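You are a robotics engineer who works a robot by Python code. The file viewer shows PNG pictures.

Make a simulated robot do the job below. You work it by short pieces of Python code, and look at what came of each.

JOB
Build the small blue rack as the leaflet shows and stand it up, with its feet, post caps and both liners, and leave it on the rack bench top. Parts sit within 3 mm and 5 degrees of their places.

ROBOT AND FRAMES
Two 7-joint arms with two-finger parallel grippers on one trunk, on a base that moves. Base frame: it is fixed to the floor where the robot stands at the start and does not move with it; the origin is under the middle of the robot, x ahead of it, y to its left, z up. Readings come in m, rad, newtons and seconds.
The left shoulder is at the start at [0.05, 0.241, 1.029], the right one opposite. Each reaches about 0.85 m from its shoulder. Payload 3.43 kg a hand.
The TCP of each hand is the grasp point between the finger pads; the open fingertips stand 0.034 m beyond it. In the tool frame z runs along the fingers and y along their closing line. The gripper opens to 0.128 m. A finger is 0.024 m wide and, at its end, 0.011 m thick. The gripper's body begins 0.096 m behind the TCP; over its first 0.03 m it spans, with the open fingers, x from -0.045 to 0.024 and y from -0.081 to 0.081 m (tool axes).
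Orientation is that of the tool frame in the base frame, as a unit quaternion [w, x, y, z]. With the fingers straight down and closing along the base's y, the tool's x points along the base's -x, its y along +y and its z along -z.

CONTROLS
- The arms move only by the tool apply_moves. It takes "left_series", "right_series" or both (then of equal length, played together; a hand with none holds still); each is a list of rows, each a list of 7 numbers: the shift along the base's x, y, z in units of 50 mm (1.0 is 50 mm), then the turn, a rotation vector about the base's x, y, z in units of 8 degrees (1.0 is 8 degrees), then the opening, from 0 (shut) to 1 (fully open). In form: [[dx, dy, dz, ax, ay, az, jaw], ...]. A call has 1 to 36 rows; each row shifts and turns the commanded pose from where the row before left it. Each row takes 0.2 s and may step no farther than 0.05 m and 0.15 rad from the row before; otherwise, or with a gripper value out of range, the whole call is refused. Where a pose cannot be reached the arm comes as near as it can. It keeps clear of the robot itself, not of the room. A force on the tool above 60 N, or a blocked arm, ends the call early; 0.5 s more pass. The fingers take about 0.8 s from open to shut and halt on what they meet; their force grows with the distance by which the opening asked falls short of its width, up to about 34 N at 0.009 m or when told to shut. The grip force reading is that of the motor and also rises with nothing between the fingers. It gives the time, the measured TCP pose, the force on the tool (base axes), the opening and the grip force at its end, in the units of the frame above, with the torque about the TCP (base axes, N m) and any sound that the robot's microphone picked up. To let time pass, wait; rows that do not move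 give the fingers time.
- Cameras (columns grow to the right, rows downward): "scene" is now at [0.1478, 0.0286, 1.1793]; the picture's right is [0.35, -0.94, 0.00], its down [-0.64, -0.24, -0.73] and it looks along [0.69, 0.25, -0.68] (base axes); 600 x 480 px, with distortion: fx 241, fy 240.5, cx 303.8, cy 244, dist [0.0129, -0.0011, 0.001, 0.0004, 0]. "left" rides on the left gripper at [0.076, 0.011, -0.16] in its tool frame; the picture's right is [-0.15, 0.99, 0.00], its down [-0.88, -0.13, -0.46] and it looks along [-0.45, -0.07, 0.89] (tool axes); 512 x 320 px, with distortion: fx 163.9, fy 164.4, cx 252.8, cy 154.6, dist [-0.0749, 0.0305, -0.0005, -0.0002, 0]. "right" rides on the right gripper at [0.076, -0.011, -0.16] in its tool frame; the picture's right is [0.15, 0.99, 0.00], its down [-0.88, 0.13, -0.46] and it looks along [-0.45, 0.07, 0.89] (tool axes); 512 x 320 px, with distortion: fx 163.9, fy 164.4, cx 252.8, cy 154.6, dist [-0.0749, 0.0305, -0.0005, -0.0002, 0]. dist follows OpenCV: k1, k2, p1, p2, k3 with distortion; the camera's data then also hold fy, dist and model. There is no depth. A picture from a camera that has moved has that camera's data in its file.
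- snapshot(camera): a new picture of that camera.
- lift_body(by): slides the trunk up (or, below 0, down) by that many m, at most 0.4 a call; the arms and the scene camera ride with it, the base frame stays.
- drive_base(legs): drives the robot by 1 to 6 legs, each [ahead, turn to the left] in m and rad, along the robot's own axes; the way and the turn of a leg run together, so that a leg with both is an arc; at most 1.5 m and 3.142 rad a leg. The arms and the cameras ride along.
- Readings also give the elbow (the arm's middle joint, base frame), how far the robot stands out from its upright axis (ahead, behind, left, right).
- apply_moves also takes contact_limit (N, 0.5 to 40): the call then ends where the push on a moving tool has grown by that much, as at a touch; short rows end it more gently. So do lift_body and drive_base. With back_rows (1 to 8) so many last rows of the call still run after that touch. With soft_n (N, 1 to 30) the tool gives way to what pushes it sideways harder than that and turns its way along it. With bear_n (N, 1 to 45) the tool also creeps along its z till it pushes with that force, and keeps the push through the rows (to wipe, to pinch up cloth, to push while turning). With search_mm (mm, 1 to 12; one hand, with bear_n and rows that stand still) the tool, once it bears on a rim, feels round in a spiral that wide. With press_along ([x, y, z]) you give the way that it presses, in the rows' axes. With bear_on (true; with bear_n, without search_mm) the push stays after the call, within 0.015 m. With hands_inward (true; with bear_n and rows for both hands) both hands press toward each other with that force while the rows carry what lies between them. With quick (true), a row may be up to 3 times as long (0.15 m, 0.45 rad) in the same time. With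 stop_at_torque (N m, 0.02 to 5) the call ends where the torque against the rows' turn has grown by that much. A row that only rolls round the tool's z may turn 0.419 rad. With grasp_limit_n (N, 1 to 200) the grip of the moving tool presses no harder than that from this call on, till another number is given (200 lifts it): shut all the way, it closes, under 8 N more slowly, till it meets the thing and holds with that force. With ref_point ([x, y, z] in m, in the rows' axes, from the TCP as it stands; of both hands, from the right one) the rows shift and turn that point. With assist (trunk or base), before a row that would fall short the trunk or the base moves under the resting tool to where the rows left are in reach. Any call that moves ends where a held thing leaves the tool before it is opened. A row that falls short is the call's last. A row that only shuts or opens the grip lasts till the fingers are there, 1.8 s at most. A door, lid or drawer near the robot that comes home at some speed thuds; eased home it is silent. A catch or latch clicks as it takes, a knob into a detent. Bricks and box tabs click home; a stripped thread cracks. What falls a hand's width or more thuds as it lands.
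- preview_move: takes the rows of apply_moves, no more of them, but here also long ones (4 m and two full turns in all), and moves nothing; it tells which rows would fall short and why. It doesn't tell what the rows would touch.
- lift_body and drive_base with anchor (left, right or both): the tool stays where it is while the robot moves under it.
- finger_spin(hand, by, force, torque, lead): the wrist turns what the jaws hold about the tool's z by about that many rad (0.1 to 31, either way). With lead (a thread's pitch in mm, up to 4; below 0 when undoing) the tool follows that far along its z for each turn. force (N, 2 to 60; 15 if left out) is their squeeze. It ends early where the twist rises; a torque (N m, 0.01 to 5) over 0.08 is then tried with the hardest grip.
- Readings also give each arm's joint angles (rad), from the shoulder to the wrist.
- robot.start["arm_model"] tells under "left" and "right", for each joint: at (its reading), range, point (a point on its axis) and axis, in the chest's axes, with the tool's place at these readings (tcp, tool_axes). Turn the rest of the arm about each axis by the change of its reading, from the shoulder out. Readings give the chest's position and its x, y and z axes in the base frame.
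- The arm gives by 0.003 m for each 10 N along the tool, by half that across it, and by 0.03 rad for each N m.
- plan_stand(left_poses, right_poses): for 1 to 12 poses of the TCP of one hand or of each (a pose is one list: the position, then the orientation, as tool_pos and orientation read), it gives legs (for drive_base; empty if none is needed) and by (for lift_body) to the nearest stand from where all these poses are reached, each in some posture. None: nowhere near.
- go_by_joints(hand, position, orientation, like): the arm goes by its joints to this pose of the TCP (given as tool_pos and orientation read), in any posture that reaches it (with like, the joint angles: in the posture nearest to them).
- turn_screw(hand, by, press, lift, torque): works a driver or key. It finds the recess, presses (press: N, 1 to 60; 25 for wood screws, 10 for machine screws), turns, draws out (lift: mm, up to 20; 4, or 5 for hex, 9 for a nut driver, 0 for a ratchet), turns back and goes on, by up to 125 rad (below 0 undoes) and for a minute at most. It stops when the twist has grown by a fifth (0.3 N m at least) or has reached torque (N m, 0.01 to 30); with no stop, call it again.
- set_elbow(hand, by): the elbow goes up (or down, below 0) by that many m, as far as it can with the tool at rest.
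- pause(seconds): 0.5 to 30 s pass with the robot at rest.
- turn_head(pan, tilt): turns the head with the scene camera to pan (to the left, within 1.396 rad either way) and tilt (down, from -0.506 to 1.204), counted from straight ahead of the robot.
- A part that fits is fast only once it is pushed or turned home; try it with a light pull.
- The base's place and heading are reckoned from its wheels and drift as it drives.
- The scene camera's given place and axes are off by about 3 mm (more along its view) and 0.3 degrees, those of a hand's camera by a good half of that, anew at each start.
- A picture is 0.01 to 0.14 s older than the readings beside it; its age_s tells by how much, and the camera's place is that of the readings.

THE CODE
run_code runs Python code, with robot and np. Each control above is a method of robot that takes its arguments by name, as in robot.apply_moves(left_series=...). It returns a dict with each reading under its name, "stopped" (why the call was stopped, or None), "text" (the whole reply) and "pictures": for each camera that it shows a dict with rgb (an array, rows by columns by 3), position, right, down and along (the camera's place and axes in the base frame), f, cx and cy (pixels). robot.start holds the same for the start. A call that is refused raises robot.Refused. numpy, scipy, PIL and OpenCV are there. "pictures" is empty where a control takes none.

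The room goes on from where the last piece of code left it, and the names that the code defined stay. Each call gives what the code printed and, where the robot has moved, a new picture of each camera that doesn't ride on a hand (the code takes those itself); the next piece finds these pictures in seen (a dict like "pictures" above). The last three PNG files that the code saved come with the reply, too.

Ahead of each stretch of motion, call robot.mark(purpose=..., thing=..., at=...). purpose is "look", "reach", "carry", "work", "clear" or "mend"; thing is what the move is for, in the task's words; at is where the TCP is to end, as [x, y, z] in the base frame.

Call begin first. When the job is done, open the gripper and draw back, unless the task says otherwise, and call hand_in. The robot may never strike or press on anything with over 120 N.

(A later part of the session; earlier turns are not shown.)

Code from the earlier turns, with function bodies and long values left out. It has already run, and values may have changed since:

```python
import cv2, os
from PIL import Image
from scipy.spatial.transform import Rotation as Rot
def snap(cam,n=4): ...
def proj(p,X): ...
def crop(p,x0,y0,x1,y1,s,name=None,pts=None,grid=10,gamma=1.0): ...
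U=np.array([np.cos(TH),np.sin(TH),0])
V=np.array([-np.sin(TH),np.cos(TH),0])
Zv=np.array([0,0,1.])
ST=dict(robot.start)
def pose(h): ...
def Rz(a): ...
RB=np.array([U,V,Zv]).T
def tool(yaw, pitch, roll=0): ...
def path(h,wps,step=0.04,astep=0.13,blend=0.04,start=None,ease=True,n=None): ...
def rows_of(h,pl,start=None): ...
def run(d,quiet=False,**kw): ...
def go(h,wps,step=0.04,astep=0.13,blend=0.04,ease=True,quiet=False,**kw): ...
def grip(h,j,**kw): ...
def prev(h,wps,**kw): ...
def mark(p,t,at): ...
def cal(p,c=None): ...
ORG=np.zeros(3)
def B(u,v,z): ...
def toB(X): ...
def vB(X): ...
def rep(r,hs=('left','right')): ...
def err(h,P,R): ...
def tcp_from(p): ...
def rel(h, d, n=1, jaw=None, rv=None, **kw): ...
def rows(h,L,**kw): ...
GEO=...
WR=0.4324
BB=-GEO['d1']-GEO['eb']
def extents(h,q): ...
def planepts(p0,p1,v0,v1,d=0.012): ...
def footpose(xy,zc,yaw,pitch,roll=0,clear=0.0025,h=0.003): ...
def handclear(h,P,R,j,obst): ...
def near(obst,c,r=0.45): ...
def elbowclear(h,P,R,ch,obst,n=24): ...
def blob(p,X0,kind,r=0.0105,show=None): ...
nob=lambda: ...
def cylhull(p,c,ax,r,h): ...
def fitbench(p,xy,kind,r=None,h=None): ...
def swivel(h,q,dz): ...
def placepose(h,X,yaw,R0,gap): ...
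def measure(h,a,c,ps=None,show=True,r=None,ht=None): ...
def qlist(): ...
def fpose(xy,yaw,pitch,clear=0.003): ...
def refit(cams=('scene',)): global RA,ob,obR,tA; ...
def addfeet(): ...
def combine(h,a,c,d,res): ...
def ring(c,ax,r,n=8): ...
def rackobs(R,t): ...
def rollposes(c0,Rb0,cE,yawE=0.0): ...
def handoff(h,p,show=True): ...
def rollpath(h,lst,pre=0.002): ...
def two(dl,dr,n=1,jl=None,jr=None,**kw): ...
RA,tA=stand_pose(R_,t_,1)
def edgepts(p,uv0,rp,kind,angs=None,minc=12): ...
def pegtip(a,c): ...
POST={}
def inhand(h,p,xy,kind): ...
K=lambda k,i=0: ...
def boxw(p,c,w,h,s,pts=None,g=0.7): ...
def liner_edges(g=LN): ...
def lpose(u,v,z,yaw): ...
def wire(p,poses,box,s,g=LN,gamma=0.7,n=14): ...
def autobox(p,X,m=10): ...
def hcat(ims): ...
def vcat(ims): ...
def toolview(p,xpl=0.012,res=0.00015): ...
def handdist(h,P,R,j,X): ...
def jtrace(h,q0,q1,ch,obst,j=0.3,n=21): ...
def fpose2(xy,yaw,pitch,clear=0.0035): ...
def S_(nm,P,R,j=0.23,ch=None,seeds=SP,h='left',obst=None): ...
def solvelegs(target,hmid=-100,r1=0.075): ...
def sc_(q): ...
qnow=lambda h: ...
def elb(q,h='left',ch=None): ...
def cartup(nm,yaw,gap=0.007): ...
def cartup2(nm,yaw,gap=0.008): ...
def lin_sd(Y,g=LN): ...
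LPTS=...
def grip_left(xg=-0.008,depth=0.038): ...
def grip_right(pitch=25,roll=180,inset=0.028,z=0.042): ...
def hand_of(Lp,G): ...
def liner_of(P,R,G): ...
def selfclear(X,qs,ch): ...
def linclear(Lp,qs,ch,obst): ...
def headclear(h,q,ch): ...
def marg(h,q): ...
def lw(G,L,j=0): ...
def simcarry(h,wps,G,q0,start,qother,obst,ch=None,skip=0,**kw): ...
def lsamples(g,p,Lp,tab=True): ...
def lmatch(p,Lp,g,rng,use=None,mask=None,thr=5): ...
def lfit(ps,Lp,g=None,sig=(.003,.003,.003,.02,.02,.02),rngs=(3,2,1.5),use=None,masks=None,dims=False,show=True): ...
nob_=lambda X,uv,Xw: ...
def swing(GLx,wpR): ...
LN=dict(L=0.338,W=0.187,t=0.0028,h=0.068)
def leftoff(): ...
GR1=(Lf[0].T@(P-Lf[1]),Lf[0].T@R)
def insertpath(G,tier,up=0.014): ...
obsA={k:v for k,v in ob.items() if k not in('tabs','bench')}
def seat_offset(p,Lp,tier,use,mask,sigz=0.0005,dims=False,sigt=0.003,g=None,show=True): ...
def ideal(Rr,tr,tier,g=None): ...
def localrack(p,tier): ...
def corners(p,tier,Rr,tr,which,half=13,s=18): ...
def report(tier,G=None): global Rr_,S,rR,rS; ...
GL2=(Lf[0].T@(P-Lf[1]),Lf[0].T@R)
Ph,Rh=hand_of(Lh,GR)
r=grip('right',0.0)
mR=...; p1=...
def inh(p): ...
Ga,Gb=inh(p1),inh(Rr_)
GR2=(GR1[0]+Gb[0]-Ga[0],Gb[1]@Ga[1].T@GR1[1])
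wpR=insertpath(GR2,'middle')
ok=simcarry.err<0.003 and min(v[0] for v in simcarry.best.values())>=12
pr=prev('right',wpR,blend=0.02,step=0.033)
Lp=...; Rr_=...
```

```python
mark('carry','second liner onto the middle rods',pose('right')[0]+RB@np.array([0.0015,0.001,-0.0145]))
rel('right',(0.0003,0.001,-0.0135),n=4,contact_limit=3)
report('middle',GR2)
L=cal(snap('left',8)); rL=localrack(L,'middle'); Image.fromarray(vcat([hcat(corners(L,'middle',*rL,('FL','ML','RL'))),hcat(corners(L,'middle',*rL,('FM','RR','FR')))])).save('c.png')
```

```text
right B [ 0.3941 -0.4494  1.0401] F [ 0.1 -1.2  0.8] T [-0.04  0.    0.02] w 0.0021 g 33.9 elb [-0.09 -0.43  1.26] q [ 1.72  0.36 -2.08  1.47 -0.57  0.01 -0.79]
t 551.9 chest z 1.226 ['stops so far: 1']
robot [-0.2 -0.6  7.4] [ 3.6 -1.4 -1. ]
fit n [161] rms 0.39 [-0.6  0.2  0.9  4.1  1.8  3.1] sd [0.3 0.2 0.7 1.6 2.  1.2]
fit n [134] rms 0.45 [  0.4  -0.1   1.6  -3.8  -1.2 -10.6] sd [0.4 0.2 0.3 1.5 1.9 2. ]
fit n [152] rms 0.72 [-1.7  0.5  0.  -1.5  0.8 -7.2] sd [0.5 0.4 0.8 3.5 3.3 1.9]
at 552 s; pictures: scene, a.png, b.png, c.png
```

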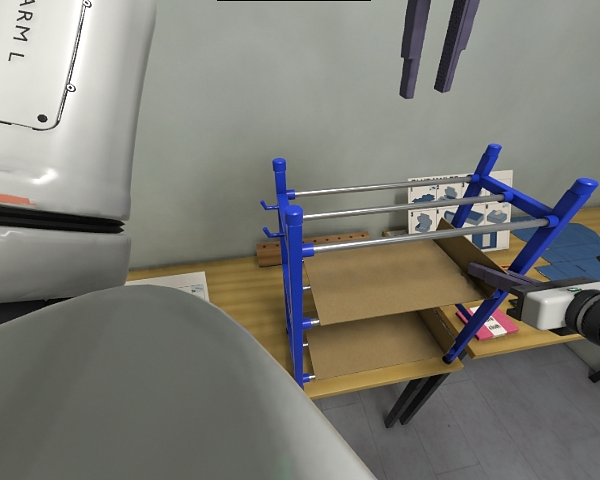

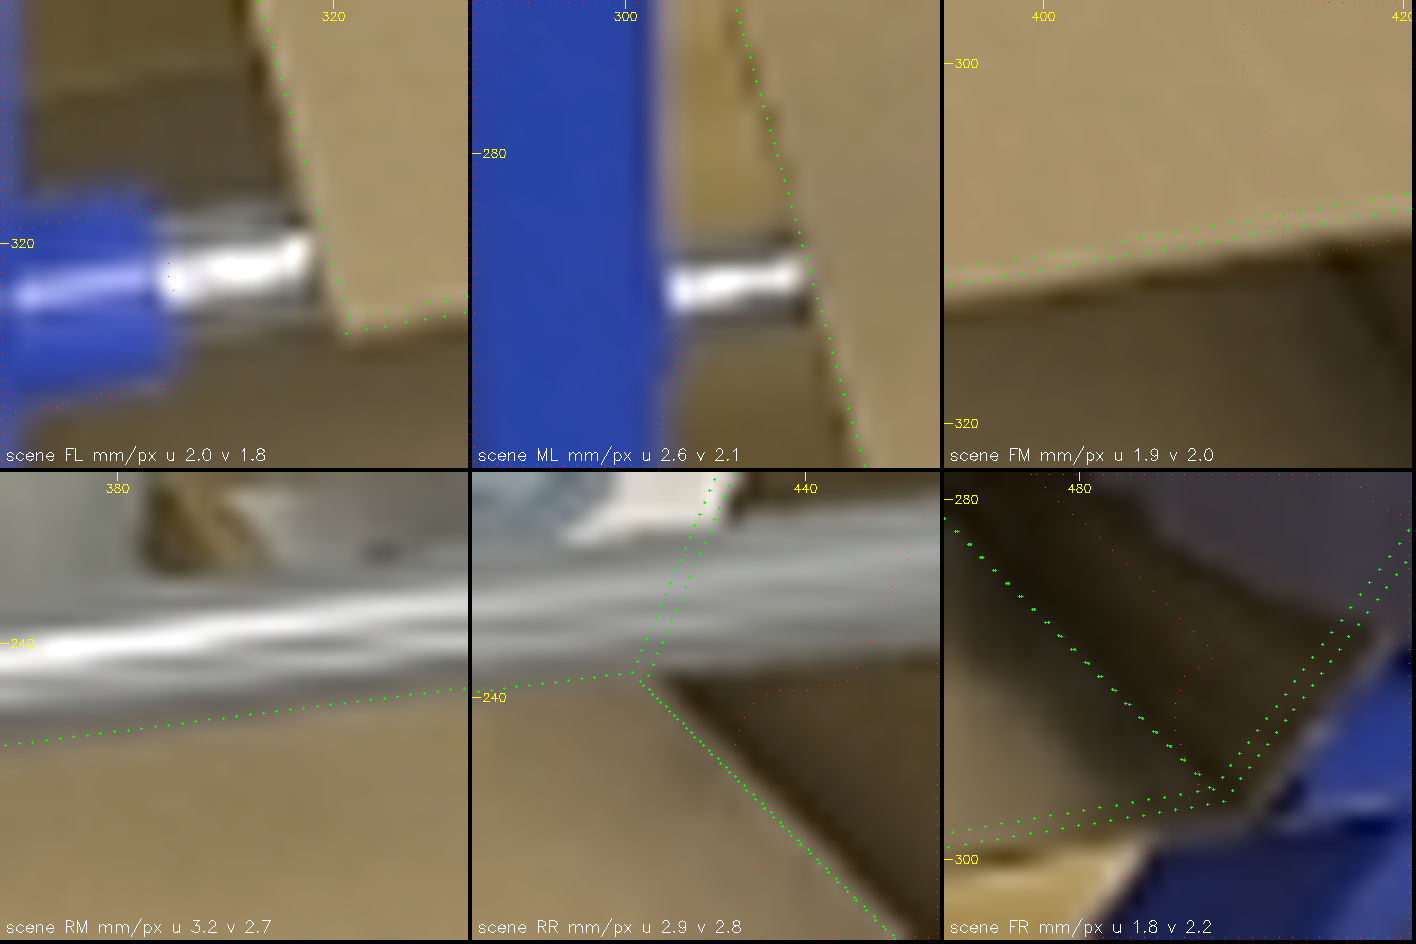

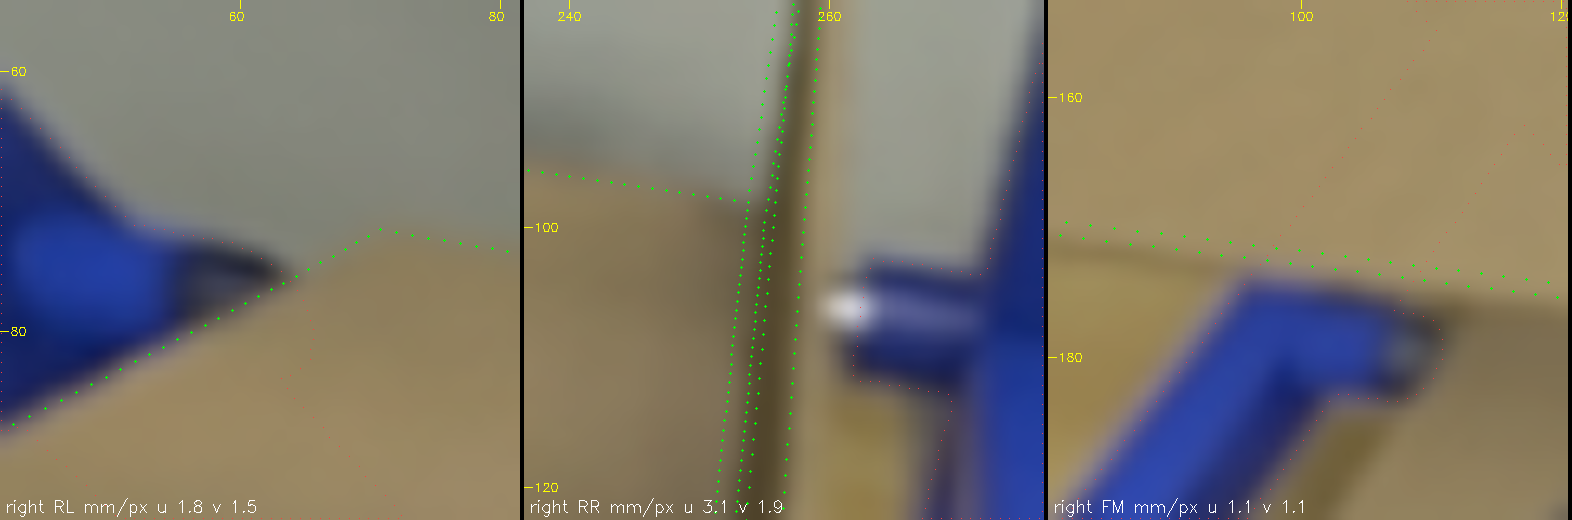

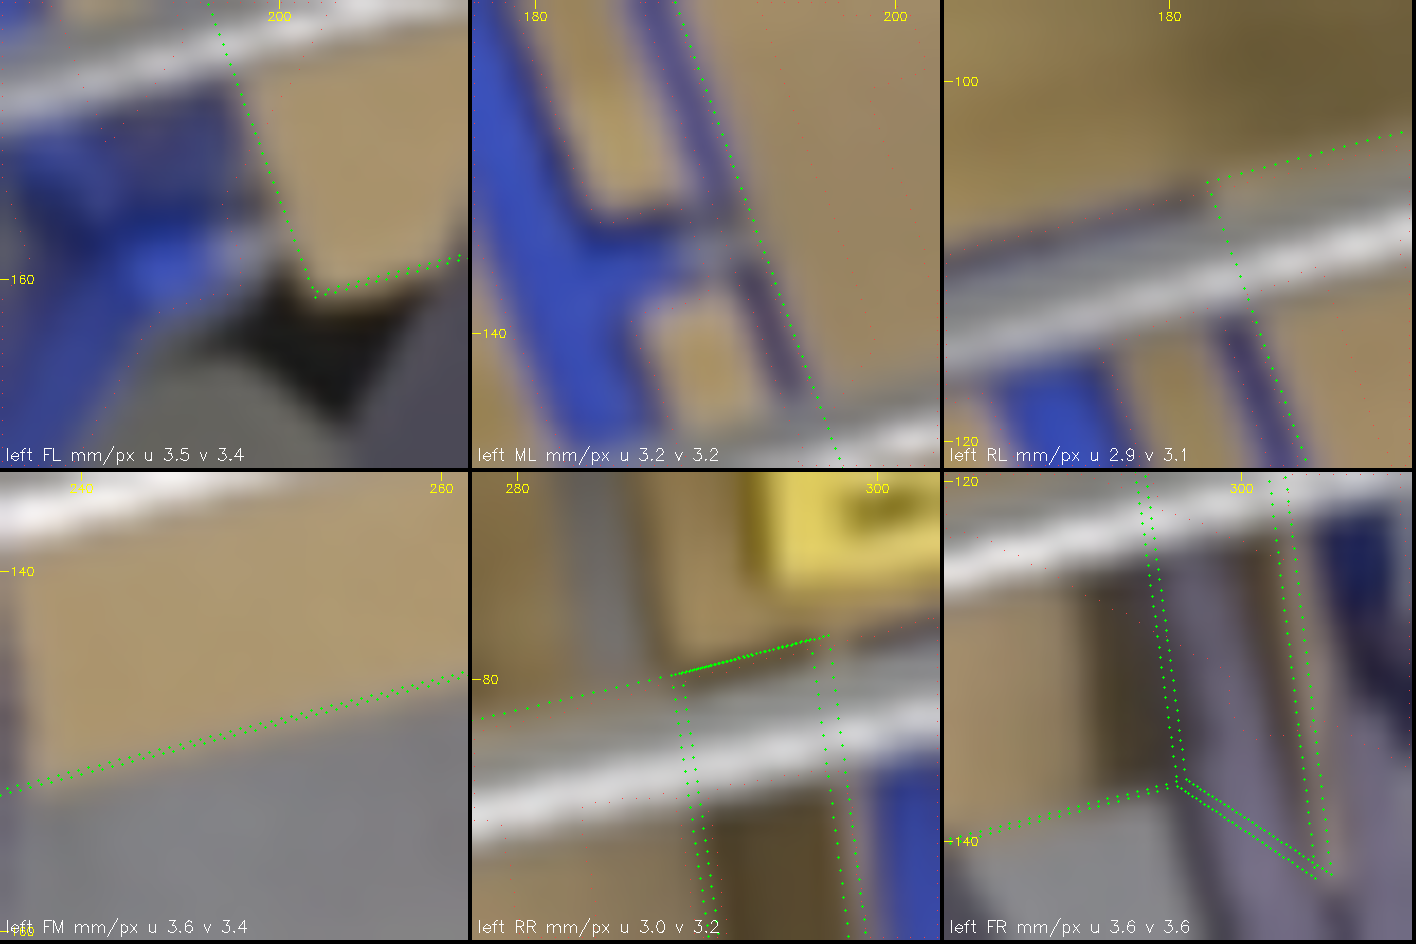

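```python
rows('right',[(0.0004,0.0007,-0.0008,0.0),(0,0,0,0.0)])
P,R=pose('right'); mark('clear','second liner',P+RB@np.array([-0.075,0,0.02]))
rows('right',[(0,0,0,0.07),(0,0,0,0.14)])
rel('right',(-0.075,0,0.02),n=8)
LN=dict(L=0.340,W=0.189,t=0.0028,h=0.068); lin_sd.__defaults__=(LN,); liner_edges.__defaults__=(LN,); wire.__defaults__=(LN,0.7,14)
report('middle')
L=cal(snap('left',8)); rL=localrack(L,'middle'); Image.fromarray(vcat([hcat(corners(L,'middle',*rL,('FL','ML','RL'))),hcat(corners(L,'middle',*rL,('FM','RR','FR')))])).save('c.png')
```

```text
right B [ 0.3941 -0.4493  1.0399] F [-0.  -0.4  2.1] T [-0.01  0.07  0.01] w 0.0021 g 34.2 elb [-0.09 -0.43  1.26] q [ 1.73  0.36 -2.09  1.47 -0.57  0.   -0.79]
t 552.4 chest z 1.226 ['stops so far: 1']
right B [ 0.3943 -0.4482  1.0388] F [0.4 0.2 0.4] T [ 0.01 -0.03  0.02] w 0.0176 g 0.2 elb [-0.09 -0.43  1.26] q [ 1.73  0.35 -2.09  1.47 -0.56  0.   -0.79]
t 553.6 chest z 1.226 ['stops so far: 1']
right B [ 0.3202 -0.4465  1.0575] F [-0.7 -0.5  0. ] T [0.01 0.03 0.  ] w 0.0176 g 0.1 elb [-0.16 -0.43  1.29] q [ 1.84  0.58 -2.15  1.74 -0.58 -0.03 -0.81]
t 555.7 chest z 1.226 ['stops so far: 1']
fit n [164] rms 0.41 [-0.5  0.4  1.1  4.4  1.8  2.5] sd [0.3 0.2 0.7 1.6 2.  1.1]
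fit n [210] rms 0.42 [ 1.8 -1.1  0.3  1.  -1.4 -6.2] sd [0.4 0.2 0.3 1.4 2.1 2.2]
fit n [162] rms 0.67 [-1.3  0.7 -0.3 -2.4 -0.4 -6.5] sd [0.4 0.4 0.8 3.7 3.3 1.8]
at 556 s; pictures: scene, a.png, b.png, c.png
```

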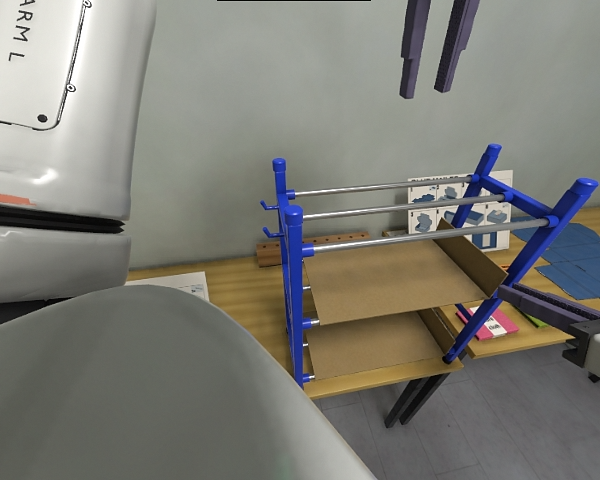

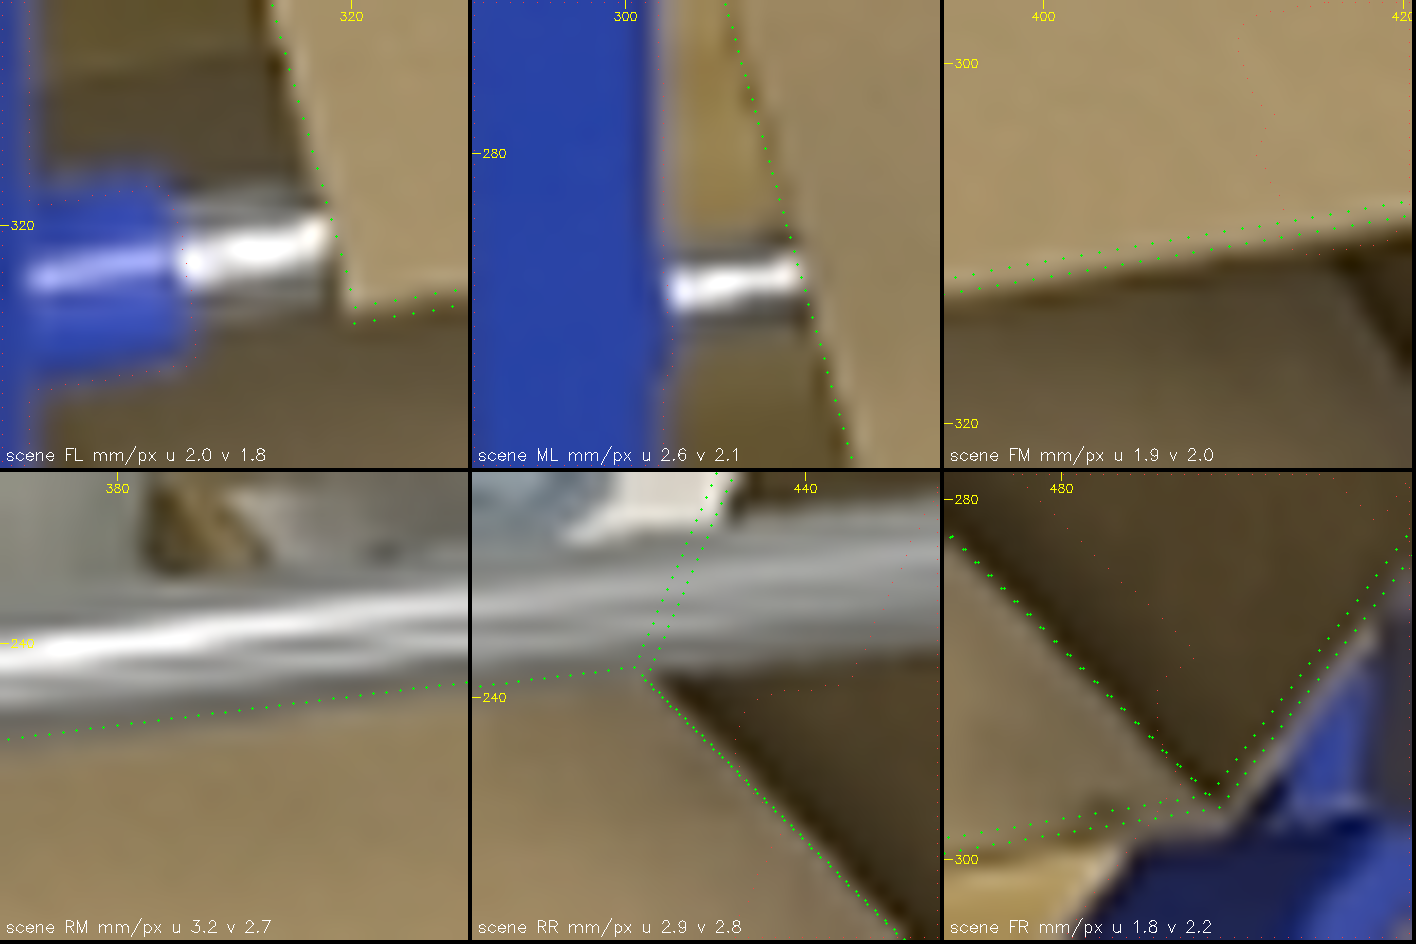

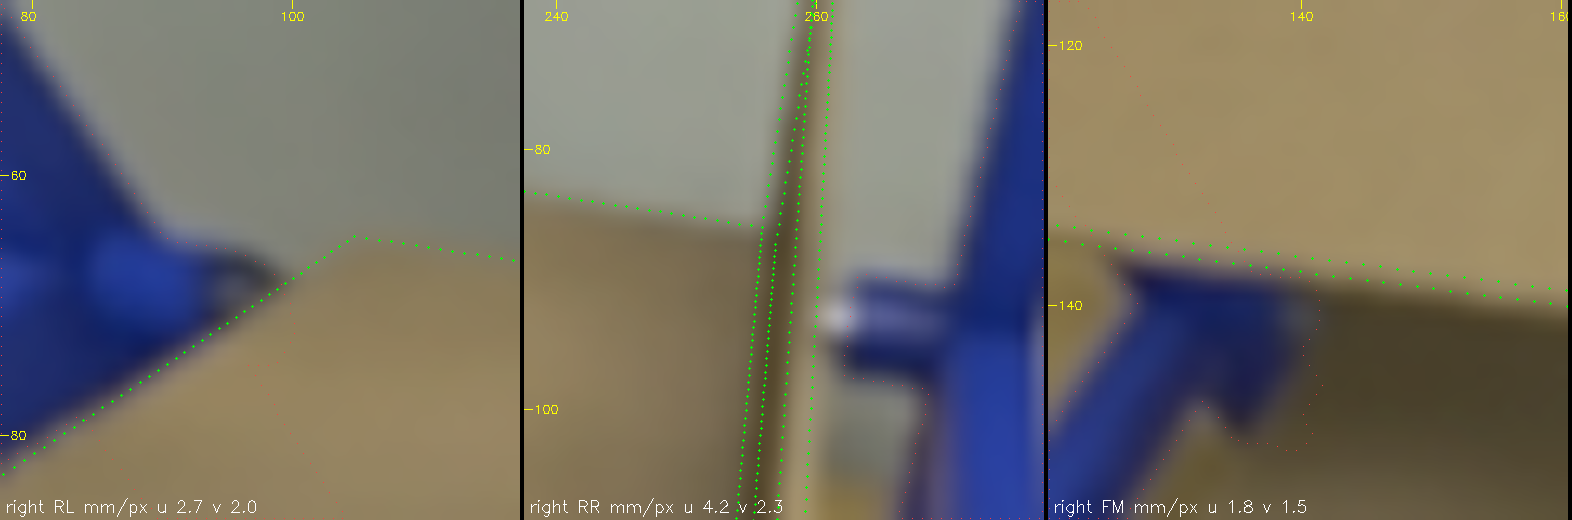

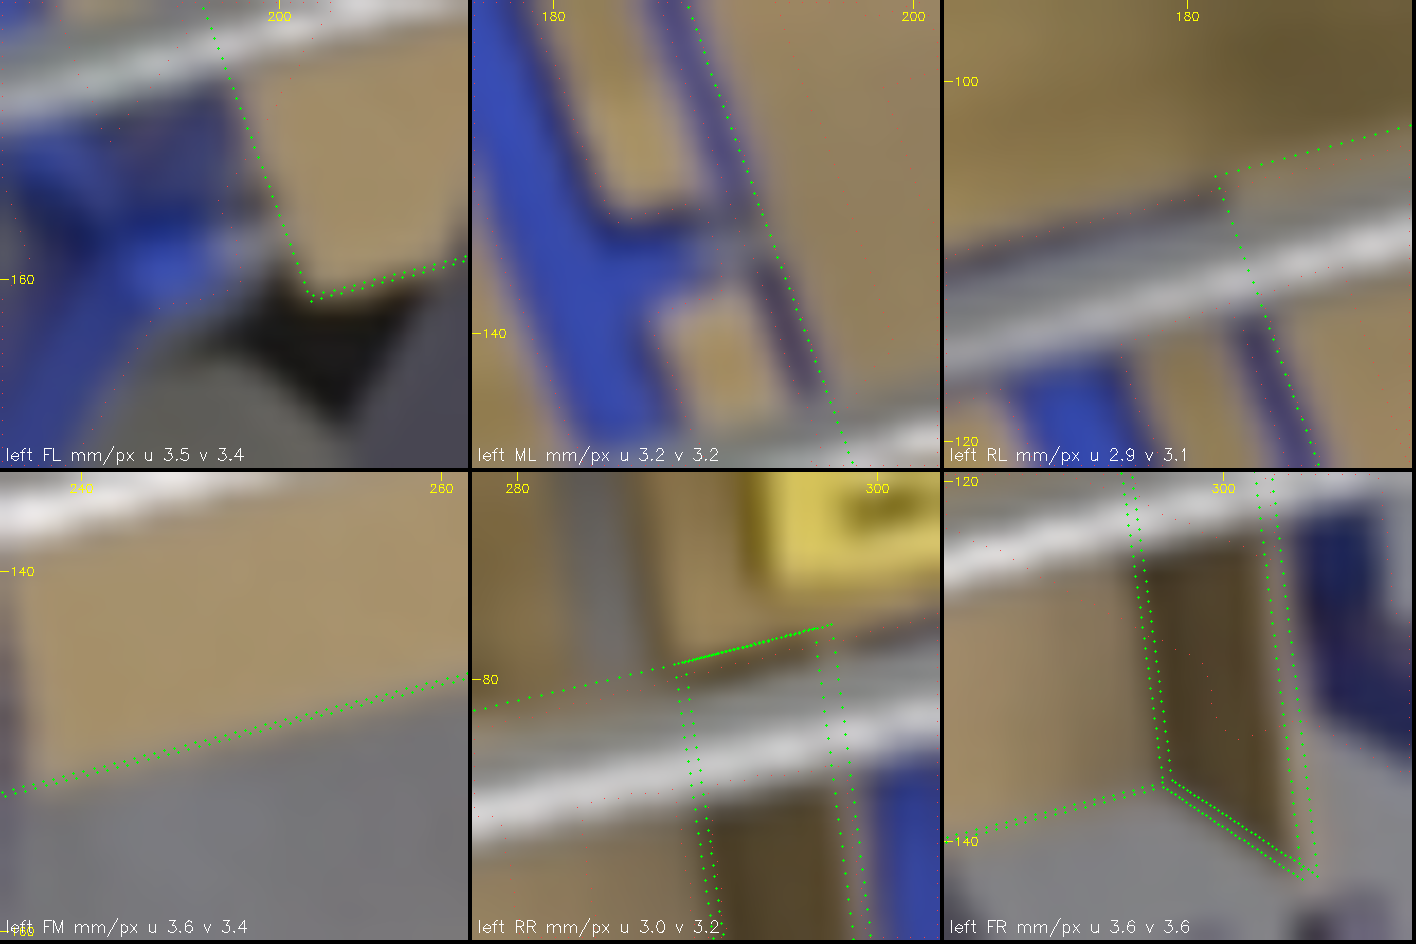

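```python
def leafview(p,v0=0.125,v1=0.36,s0=0.0,s1=0.11,res=0.00025):
    a=np.array([0.427,0.70]); b=np.array([0.582,0.965]); d=(b-a)/np.linalg.norm(b-a); ss=np.arange(s1,s0,-res); vs=np.arange(v1,v0,-res); s_,v_=np.meshgrid(ss,vs,indexing='ij')
    X=ORG+(a[0]+s_*d[0])[...,None]*U+v_[...,None]*V+(a[1]+s_*d[1])[...,None]*Zv; m=proj(p,X.reshape(-1,3)).reshape(s_.shape+(2,)).astype(np.float32)
    return cv2.remap(p['rgb'],m[...,0],m[...,1],cv2.INTER_CUBIC)
LV=[leafview(K(k)) for k in('SF2','SF','SA')]
Image.fromarray(vcat(LV)).save('a.png')
S=cal(snap('scene',10)); rS=localrack(S,'bottom')
Image.fromarray(vcat([hcat(corners(S,'bottom',*rS,('FL','ML','FM'))),hcat(corners(S,'bottom',*rS,('FR',)))])).save('b.png')
Sb,Rb_=K('b_done',0),K('b_done',1); Image.fromarray(vcat([hcat(corners(Rb_,'bottom',*localrack(Rb_,'bottom'),('RL','RR','FM','FR'),half=16,s=12)),hcat(corners(Sb,'bottom',*localrack(Sb,'bottom'),('RM','RR','FL')))])).save('c.png')
```

```text
fit n [166] rms 0.72 [-0.9  1.5  0.8  9.1  7.  -1. ] sd [0.4 0.2 0.7 3.6 5.1 1.5]
fit n [178] rms 0.61 [ 2.2 -0.9  1.2 -1.8 -1.8 -6.6] sd [0.5 0.2 0.3 1.7 2.7 2.5]
fit n [202] rms 0.69 [-1.1  1.4  1.6  9.2  5.  -1.2] sd [0.4 0.2 0.6 3.3 5.1 1.4]
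at 556 s; pictures: a.png, b.png, c.png
```

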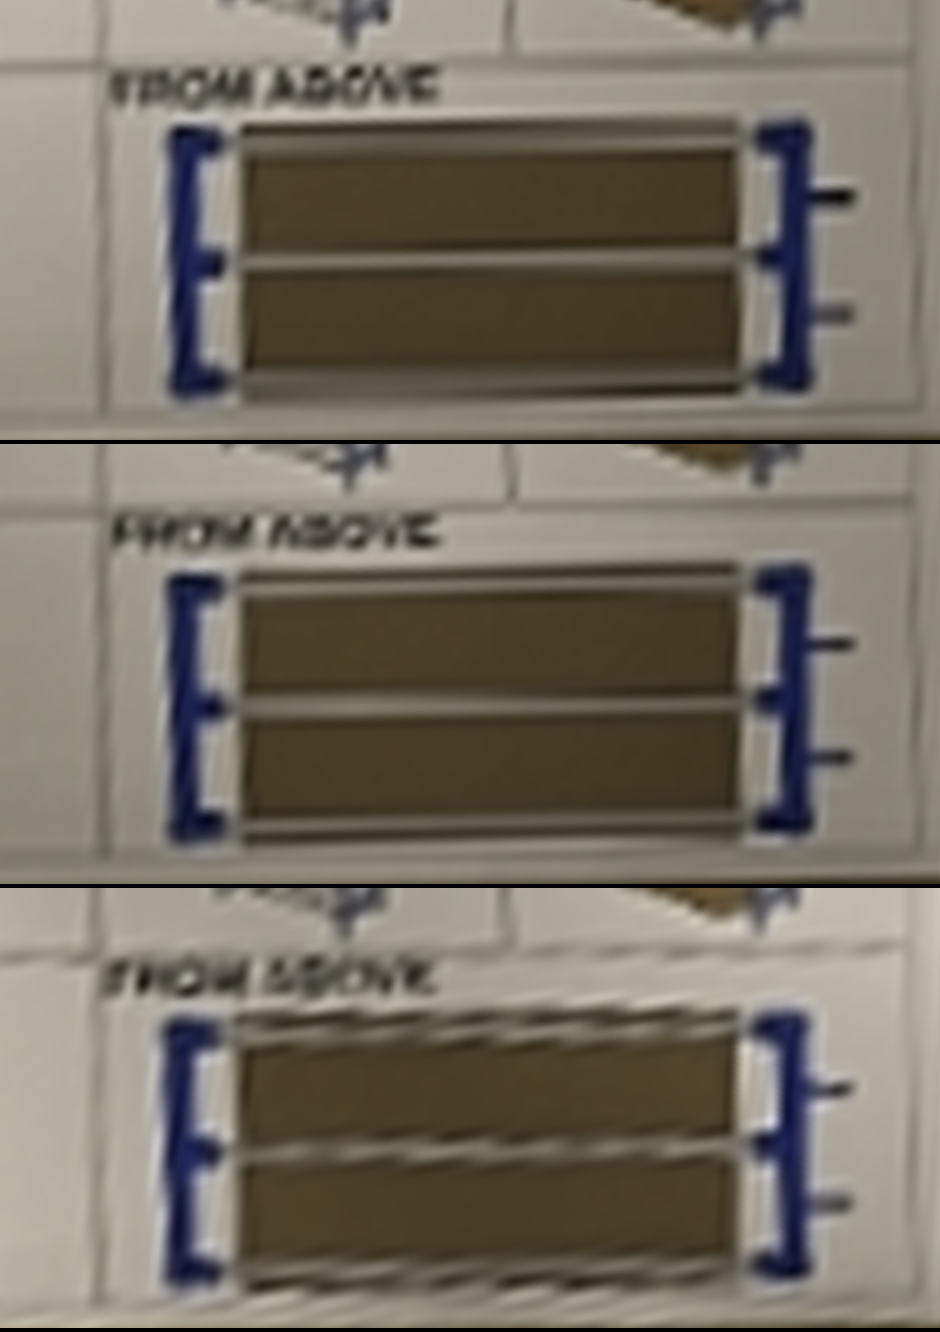

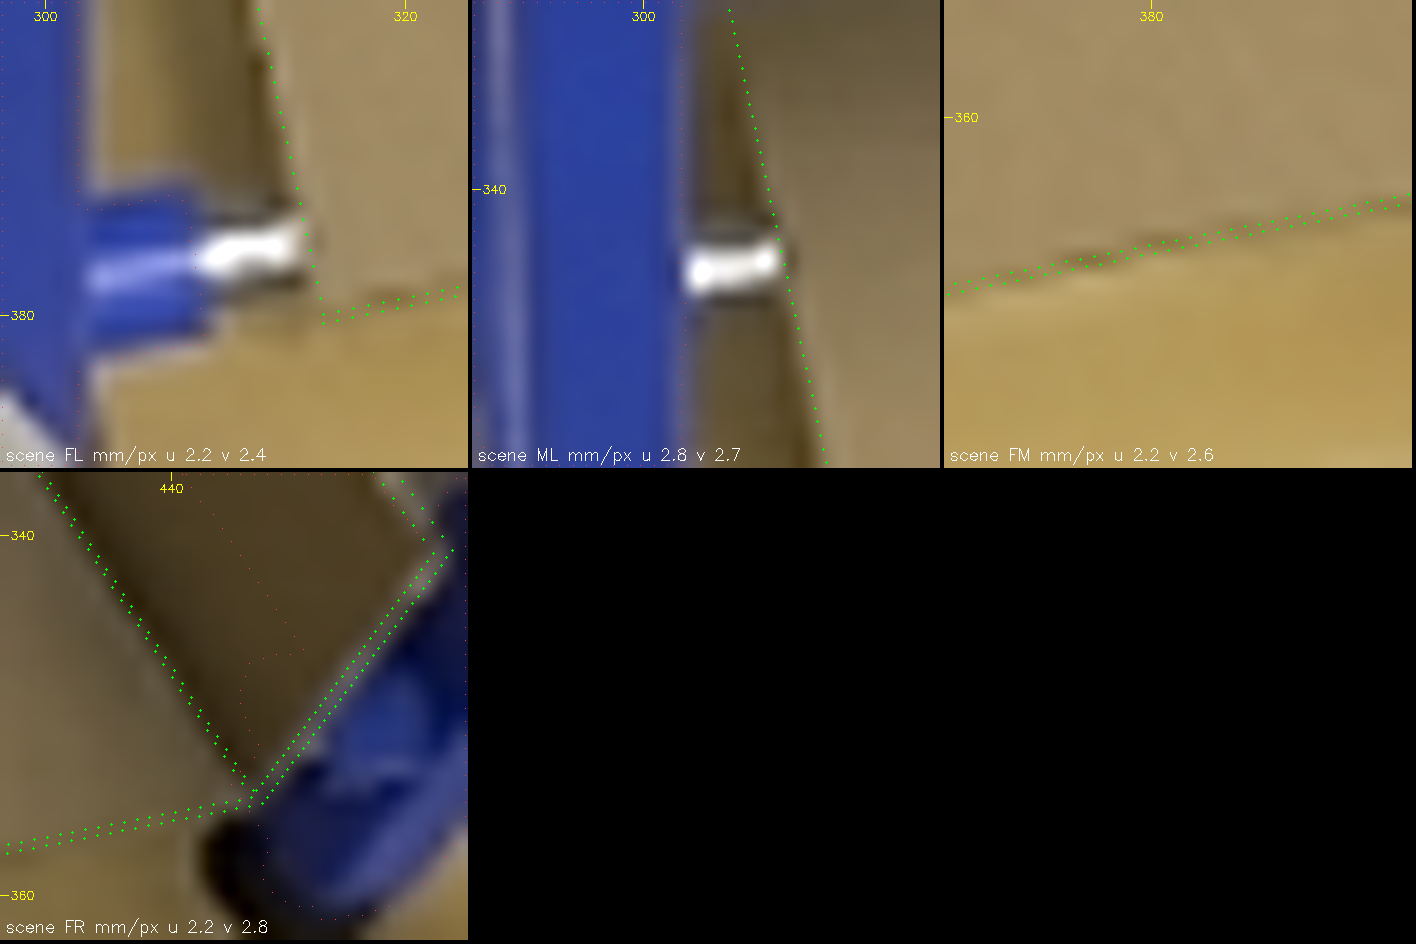

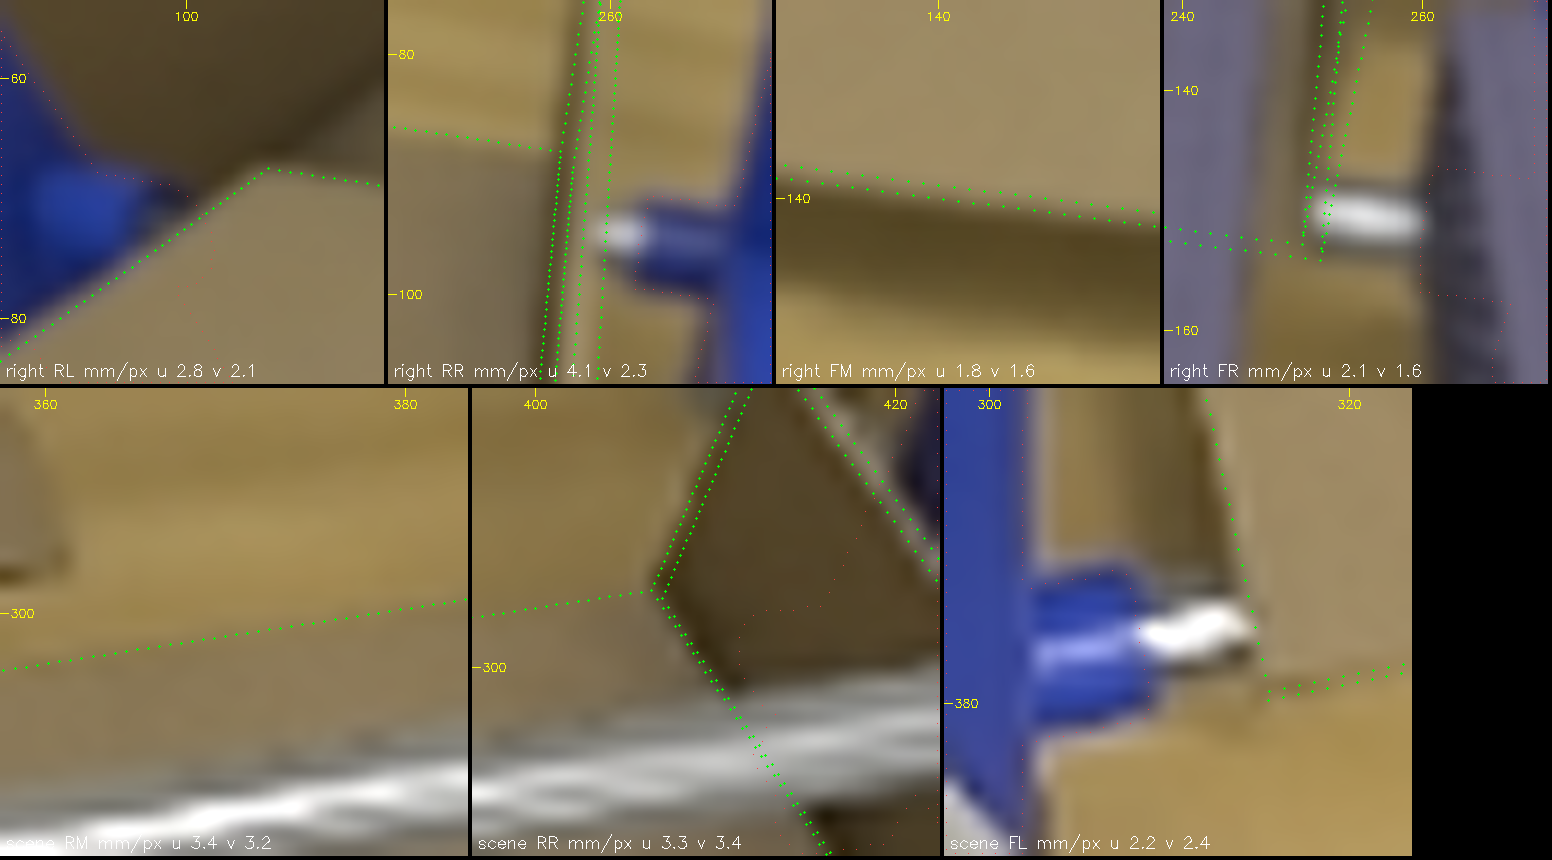

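```python
Pr,Rr0=pose('right'); Pl,Rl0=pose('left')
wpR=[(Pr+RB@np.array([-0.06,-0.005,0.01]),Rr0,0.3),(B(0.18,-0.46,1.08),tool(5,30,180),1.0)]
Rl1=Rot.from_rotvec(RB@np.array([-0.84,-0.54,0])*np.radians(10)).as_matrix()@Rl0
wpL=[(B(0.50,-0.15,1.40),Rz(15)@Rl1,0.6),(B(0.55,0.06,1.40),Rz(25)@Rl1,1.0)]
simcarry('right',wpR,None,qnow('right'),(Pr,Rr0),qnow('left'),obsA); ok=simcarry.err<0.003 and min([v[0] for v in simcarry.best.values()])>=20
simcarry('left',wpL,None,qnow('left'),(Pl,Rl0),qnow('right'),obsA); ok&=simcarry.err<0.003 and min([v[0] for v in simcarry.best.values()])>=40
pl=path('left',wpL); pr_=path('right',wpR,n=len(pl)); t=robot.preview_move(left_series=rows_of('left',pl),right_series=rows_of('right',pr_))['text']; print(t[:200])
if ok and 'every row' in t:
    mark('clear','finished rack',wpR[-1][0])
    run({'left':pl,'right':pr_})
S=cal(snap('scene',10)); Rr_=cal(snap('right',8)); L=cal(snap('left',8))
crop(S,240,125,600,410,4,'a.png',grid=0)
def z(p,X,h=16,s=10): u,v=proj(p,X)[0]; return crop(p,u-h,v-h,u+h,v+h,s,grid=0,gamma=0.7)
feet=[RA@np.array([a*GEO['du'],BB-0.005,c])+tA for a,c in POST.values()]
Image.fromarray(vcat([hcat([z(S,pegtip(*POST[n])-[0,0,0.008]) for n in POST]),hcat([z(S,f) for f in feet])])).save('b.png')
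Image.fromarray(hcat([crop(Rr_,0,0,512,320,1.5,grid=0),crop(L,0,0,512,320,1.5,grid=0)])).save('c.png')
```

```text
right rows 6 err 0.0000 marg 0.39 dq 0.11 q [ 1.97  1.03 -2.16  1.93 -0.66  0.35 -0.92] elb [-0.3  -0.4   1.28] {'arm:rackframes:fing': (33, 0)}
left rows 11 err 0.1255 marg 0.01 dq 0.14 q [ 2.96  1.14 -2.08  1.59 -1.28  1.99  1.75] elb [0.5  0.23 1.37] {}
left hand would fall short: row 7, 8, 9, 10, 11 (row 7: joint 1, 6 at its end (1 is at the shoulder); short by 0.031 m and 0.017 rad; another posture of the arm reaches the last pose; with assist the
at 556 s; pictures: scene, a.png, b.png, c.png
```

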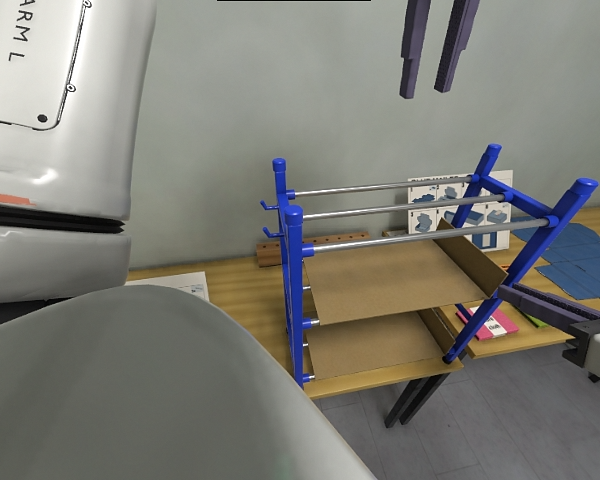

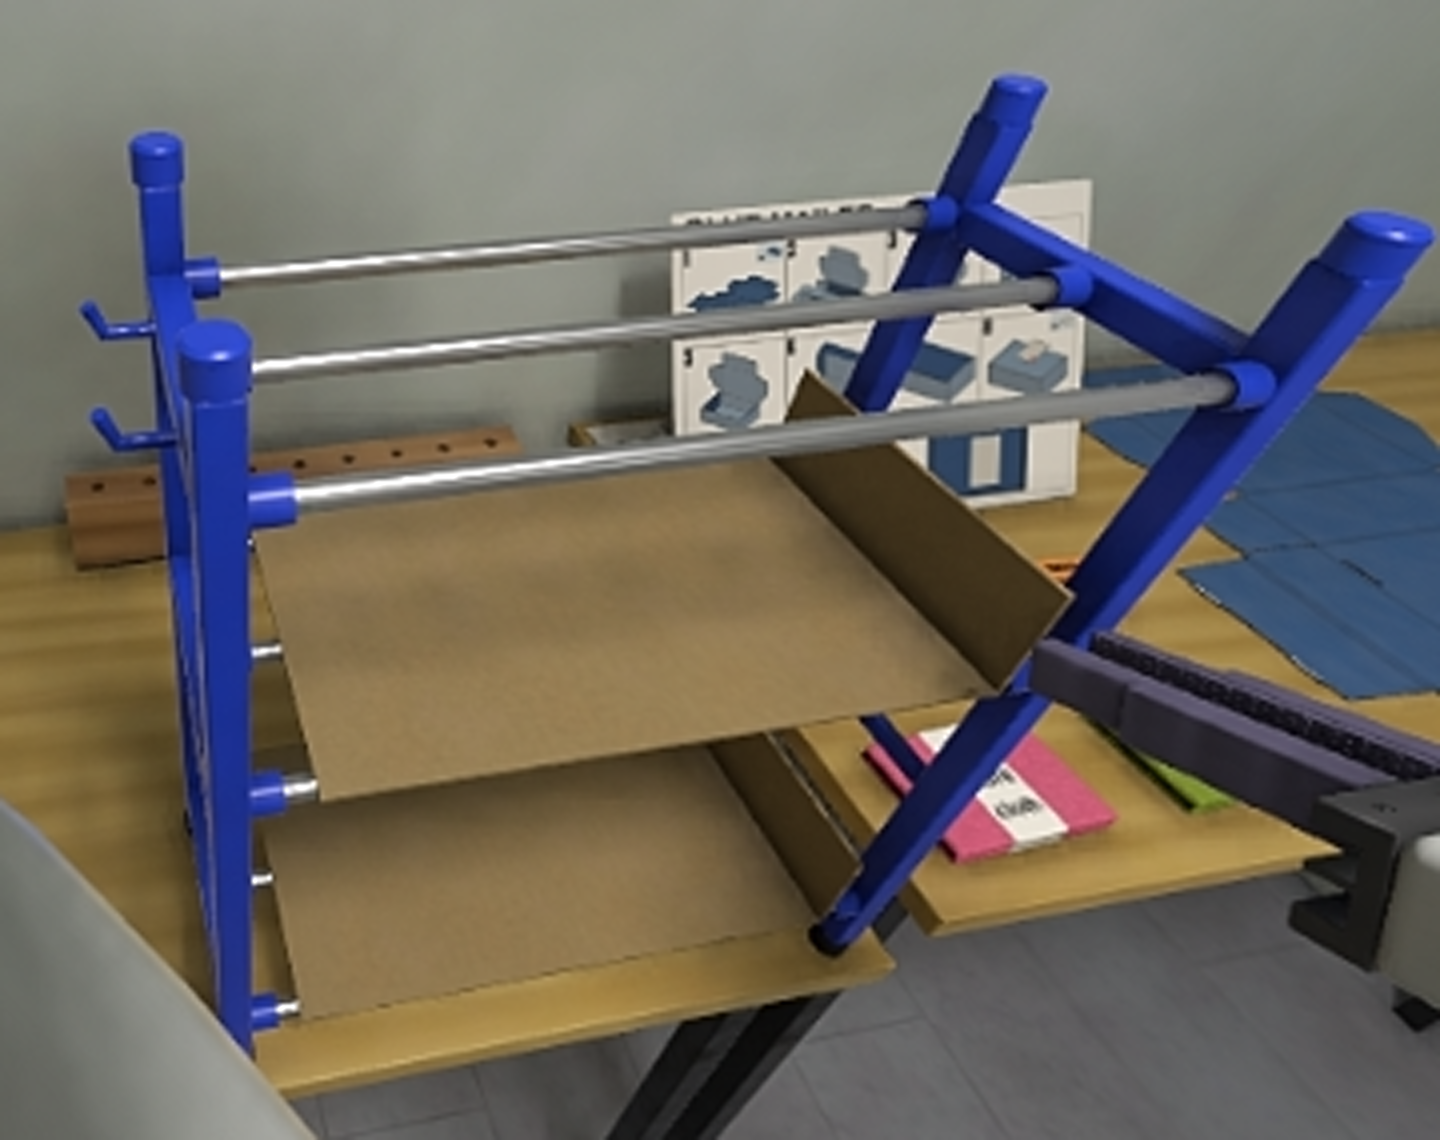

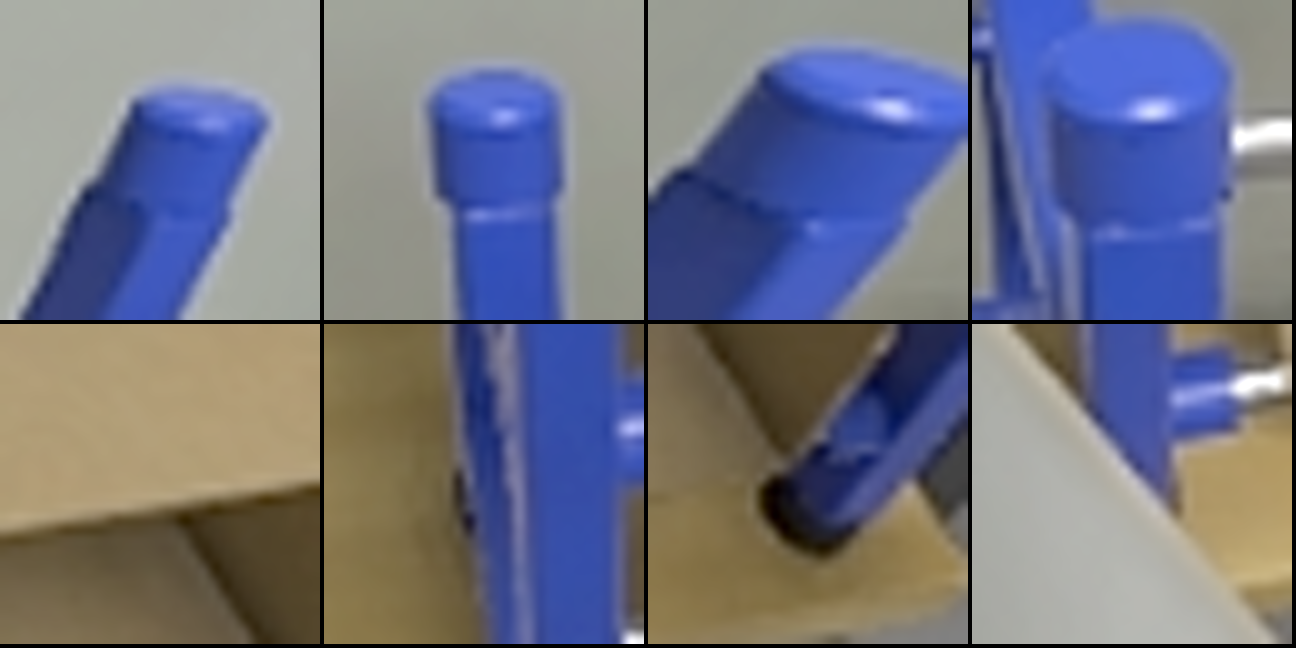

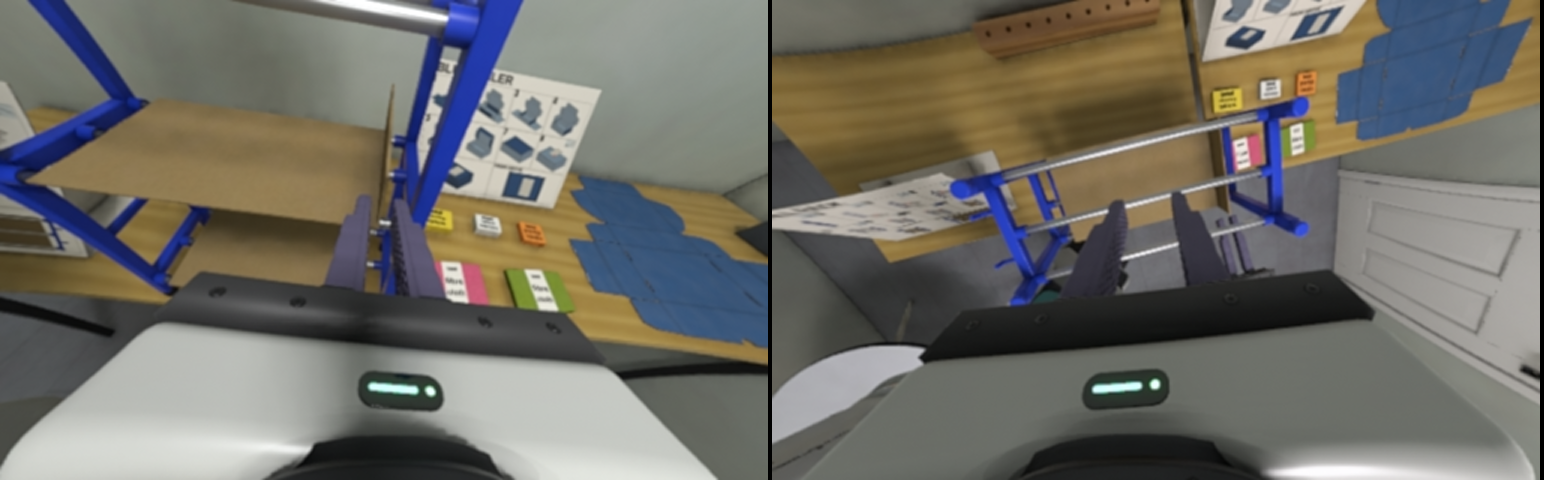

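```python
Rl1=Rot.from_rotvec(RB@np.array([-0.84,-0.54,0])*np.radians(28)).as_matrix()@Rl0
wpL=[(B(0.52,-0.27,1.48),Rl1,1.0)]
simcarry('right',wpR,None,qnow('right'),(Pr,Rr0),qnow('left'),obsA); ok=simcarry.err<0.003 and min([v[0] for v in simcarry.best.values()]+[99])>=20
simcarry('left',wpL,None,qnow('left'),(Pl,Rl0),qnow('right'),obsA); ok&=simcarry.err<0.003 and min([v[0] for v in simcarry.best.values()]+[99])>=40
pl=path('left',wpL,n=8); pr_=path('right',wpR,n=8); t=robot.preview_move(left_series=rows_of('left',pl),right_series=rows_of('right',pr_))['text']; print(t[:200])
if ok and 'every row' in t:
    mark('clear','finished rack',wpR[-1][0])
    run({'left':pl,'right':pr_})
S=cal(snap('scene',10)); Rr_=cal(snap('right',8)); refit(('scene','right'))
crop(Rr_,0,0,400,220,3.6,'a.png',grid=0)
rS=localrack(S,'middle'); rB=localrack(S,'bottom')
Image.fromarray(vcat([hcat(corners(S,'middle',*rS,('FL','FM','FR'))),hcat(corners(S,'bottom',*rB,('FL','FM','FR')))])).save('b.png')
for n in POST: print(n,np.round(toB(pegtip(*POST[n])),3))
```

```text
right rows 6 err 0.0000 marg 0.39 dq 0.11 q [ 1.97  1.03 -2.16  1.93 -0.66  0.35 -0.92] elb [-0.3  -0.4   1.28] {'arm:rackframes:fing': (33, 0)}
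left rows 6 err 0.0000 marg 0.18 dq 0.06 q [ 2.79  0.47 -2.2   1.03 -1.    1.56  1.35] elb [0.41 0.09 1.49] {}
every row is in reach
left B [ 0.5191 -0.2689  1.481 ] F [0.4 0.3 0.8] T [-0.   -0.01 -0.01] w 0.128 g 0.1 elb [0.43 0.08 1.48] q [ 2.73  0.5  -2.06  1.02 -1.1   1.62  1.37]
right B [ 0.1782 -0.4642  1.0814] F [-0.9  0.6  0.3] T [ 0.02  0.   -0.01] w 0.1281 g 0.1 elb [-0.3  -0.4   1.28] q [ 1.99  1.03 -2.18  1.92 -0.59  0.36 -0.99]
t 557.6 chest z 1.2249 ['stops so far: 1']
fit n [446, 559] rms 0.68 [ 0.5  0.6 -0.4  4.1  1.4 -3.5] sd [0.1 0.1 0.1 0.4 0.7 0.5]
[ 0.4625 -0.4966  0.991 ] [ 0.4615 -0.0642  0.991 ]
fit n [170] rms 0.36 [-1.1 -0.3  0.9  4.1  1.6  6. ] sd [0.3 0.2 0.7 1.6 1.9 1.2]
fit n [160] rms 0.62 [-1.5  0.9  1.   8.9  6.6  2.2] sd [0.4 0.2 0.8 3.6 5.  1.5]
RR [ 0.545 -0.489  1.227]
LR [ 0.544 -0.071  1.227]
RF [ 0.38  -0.49   1.227]
LF [ 0.379 -0.071  1.227]
at 558 s; pictures: scene, a.png, b.png
```

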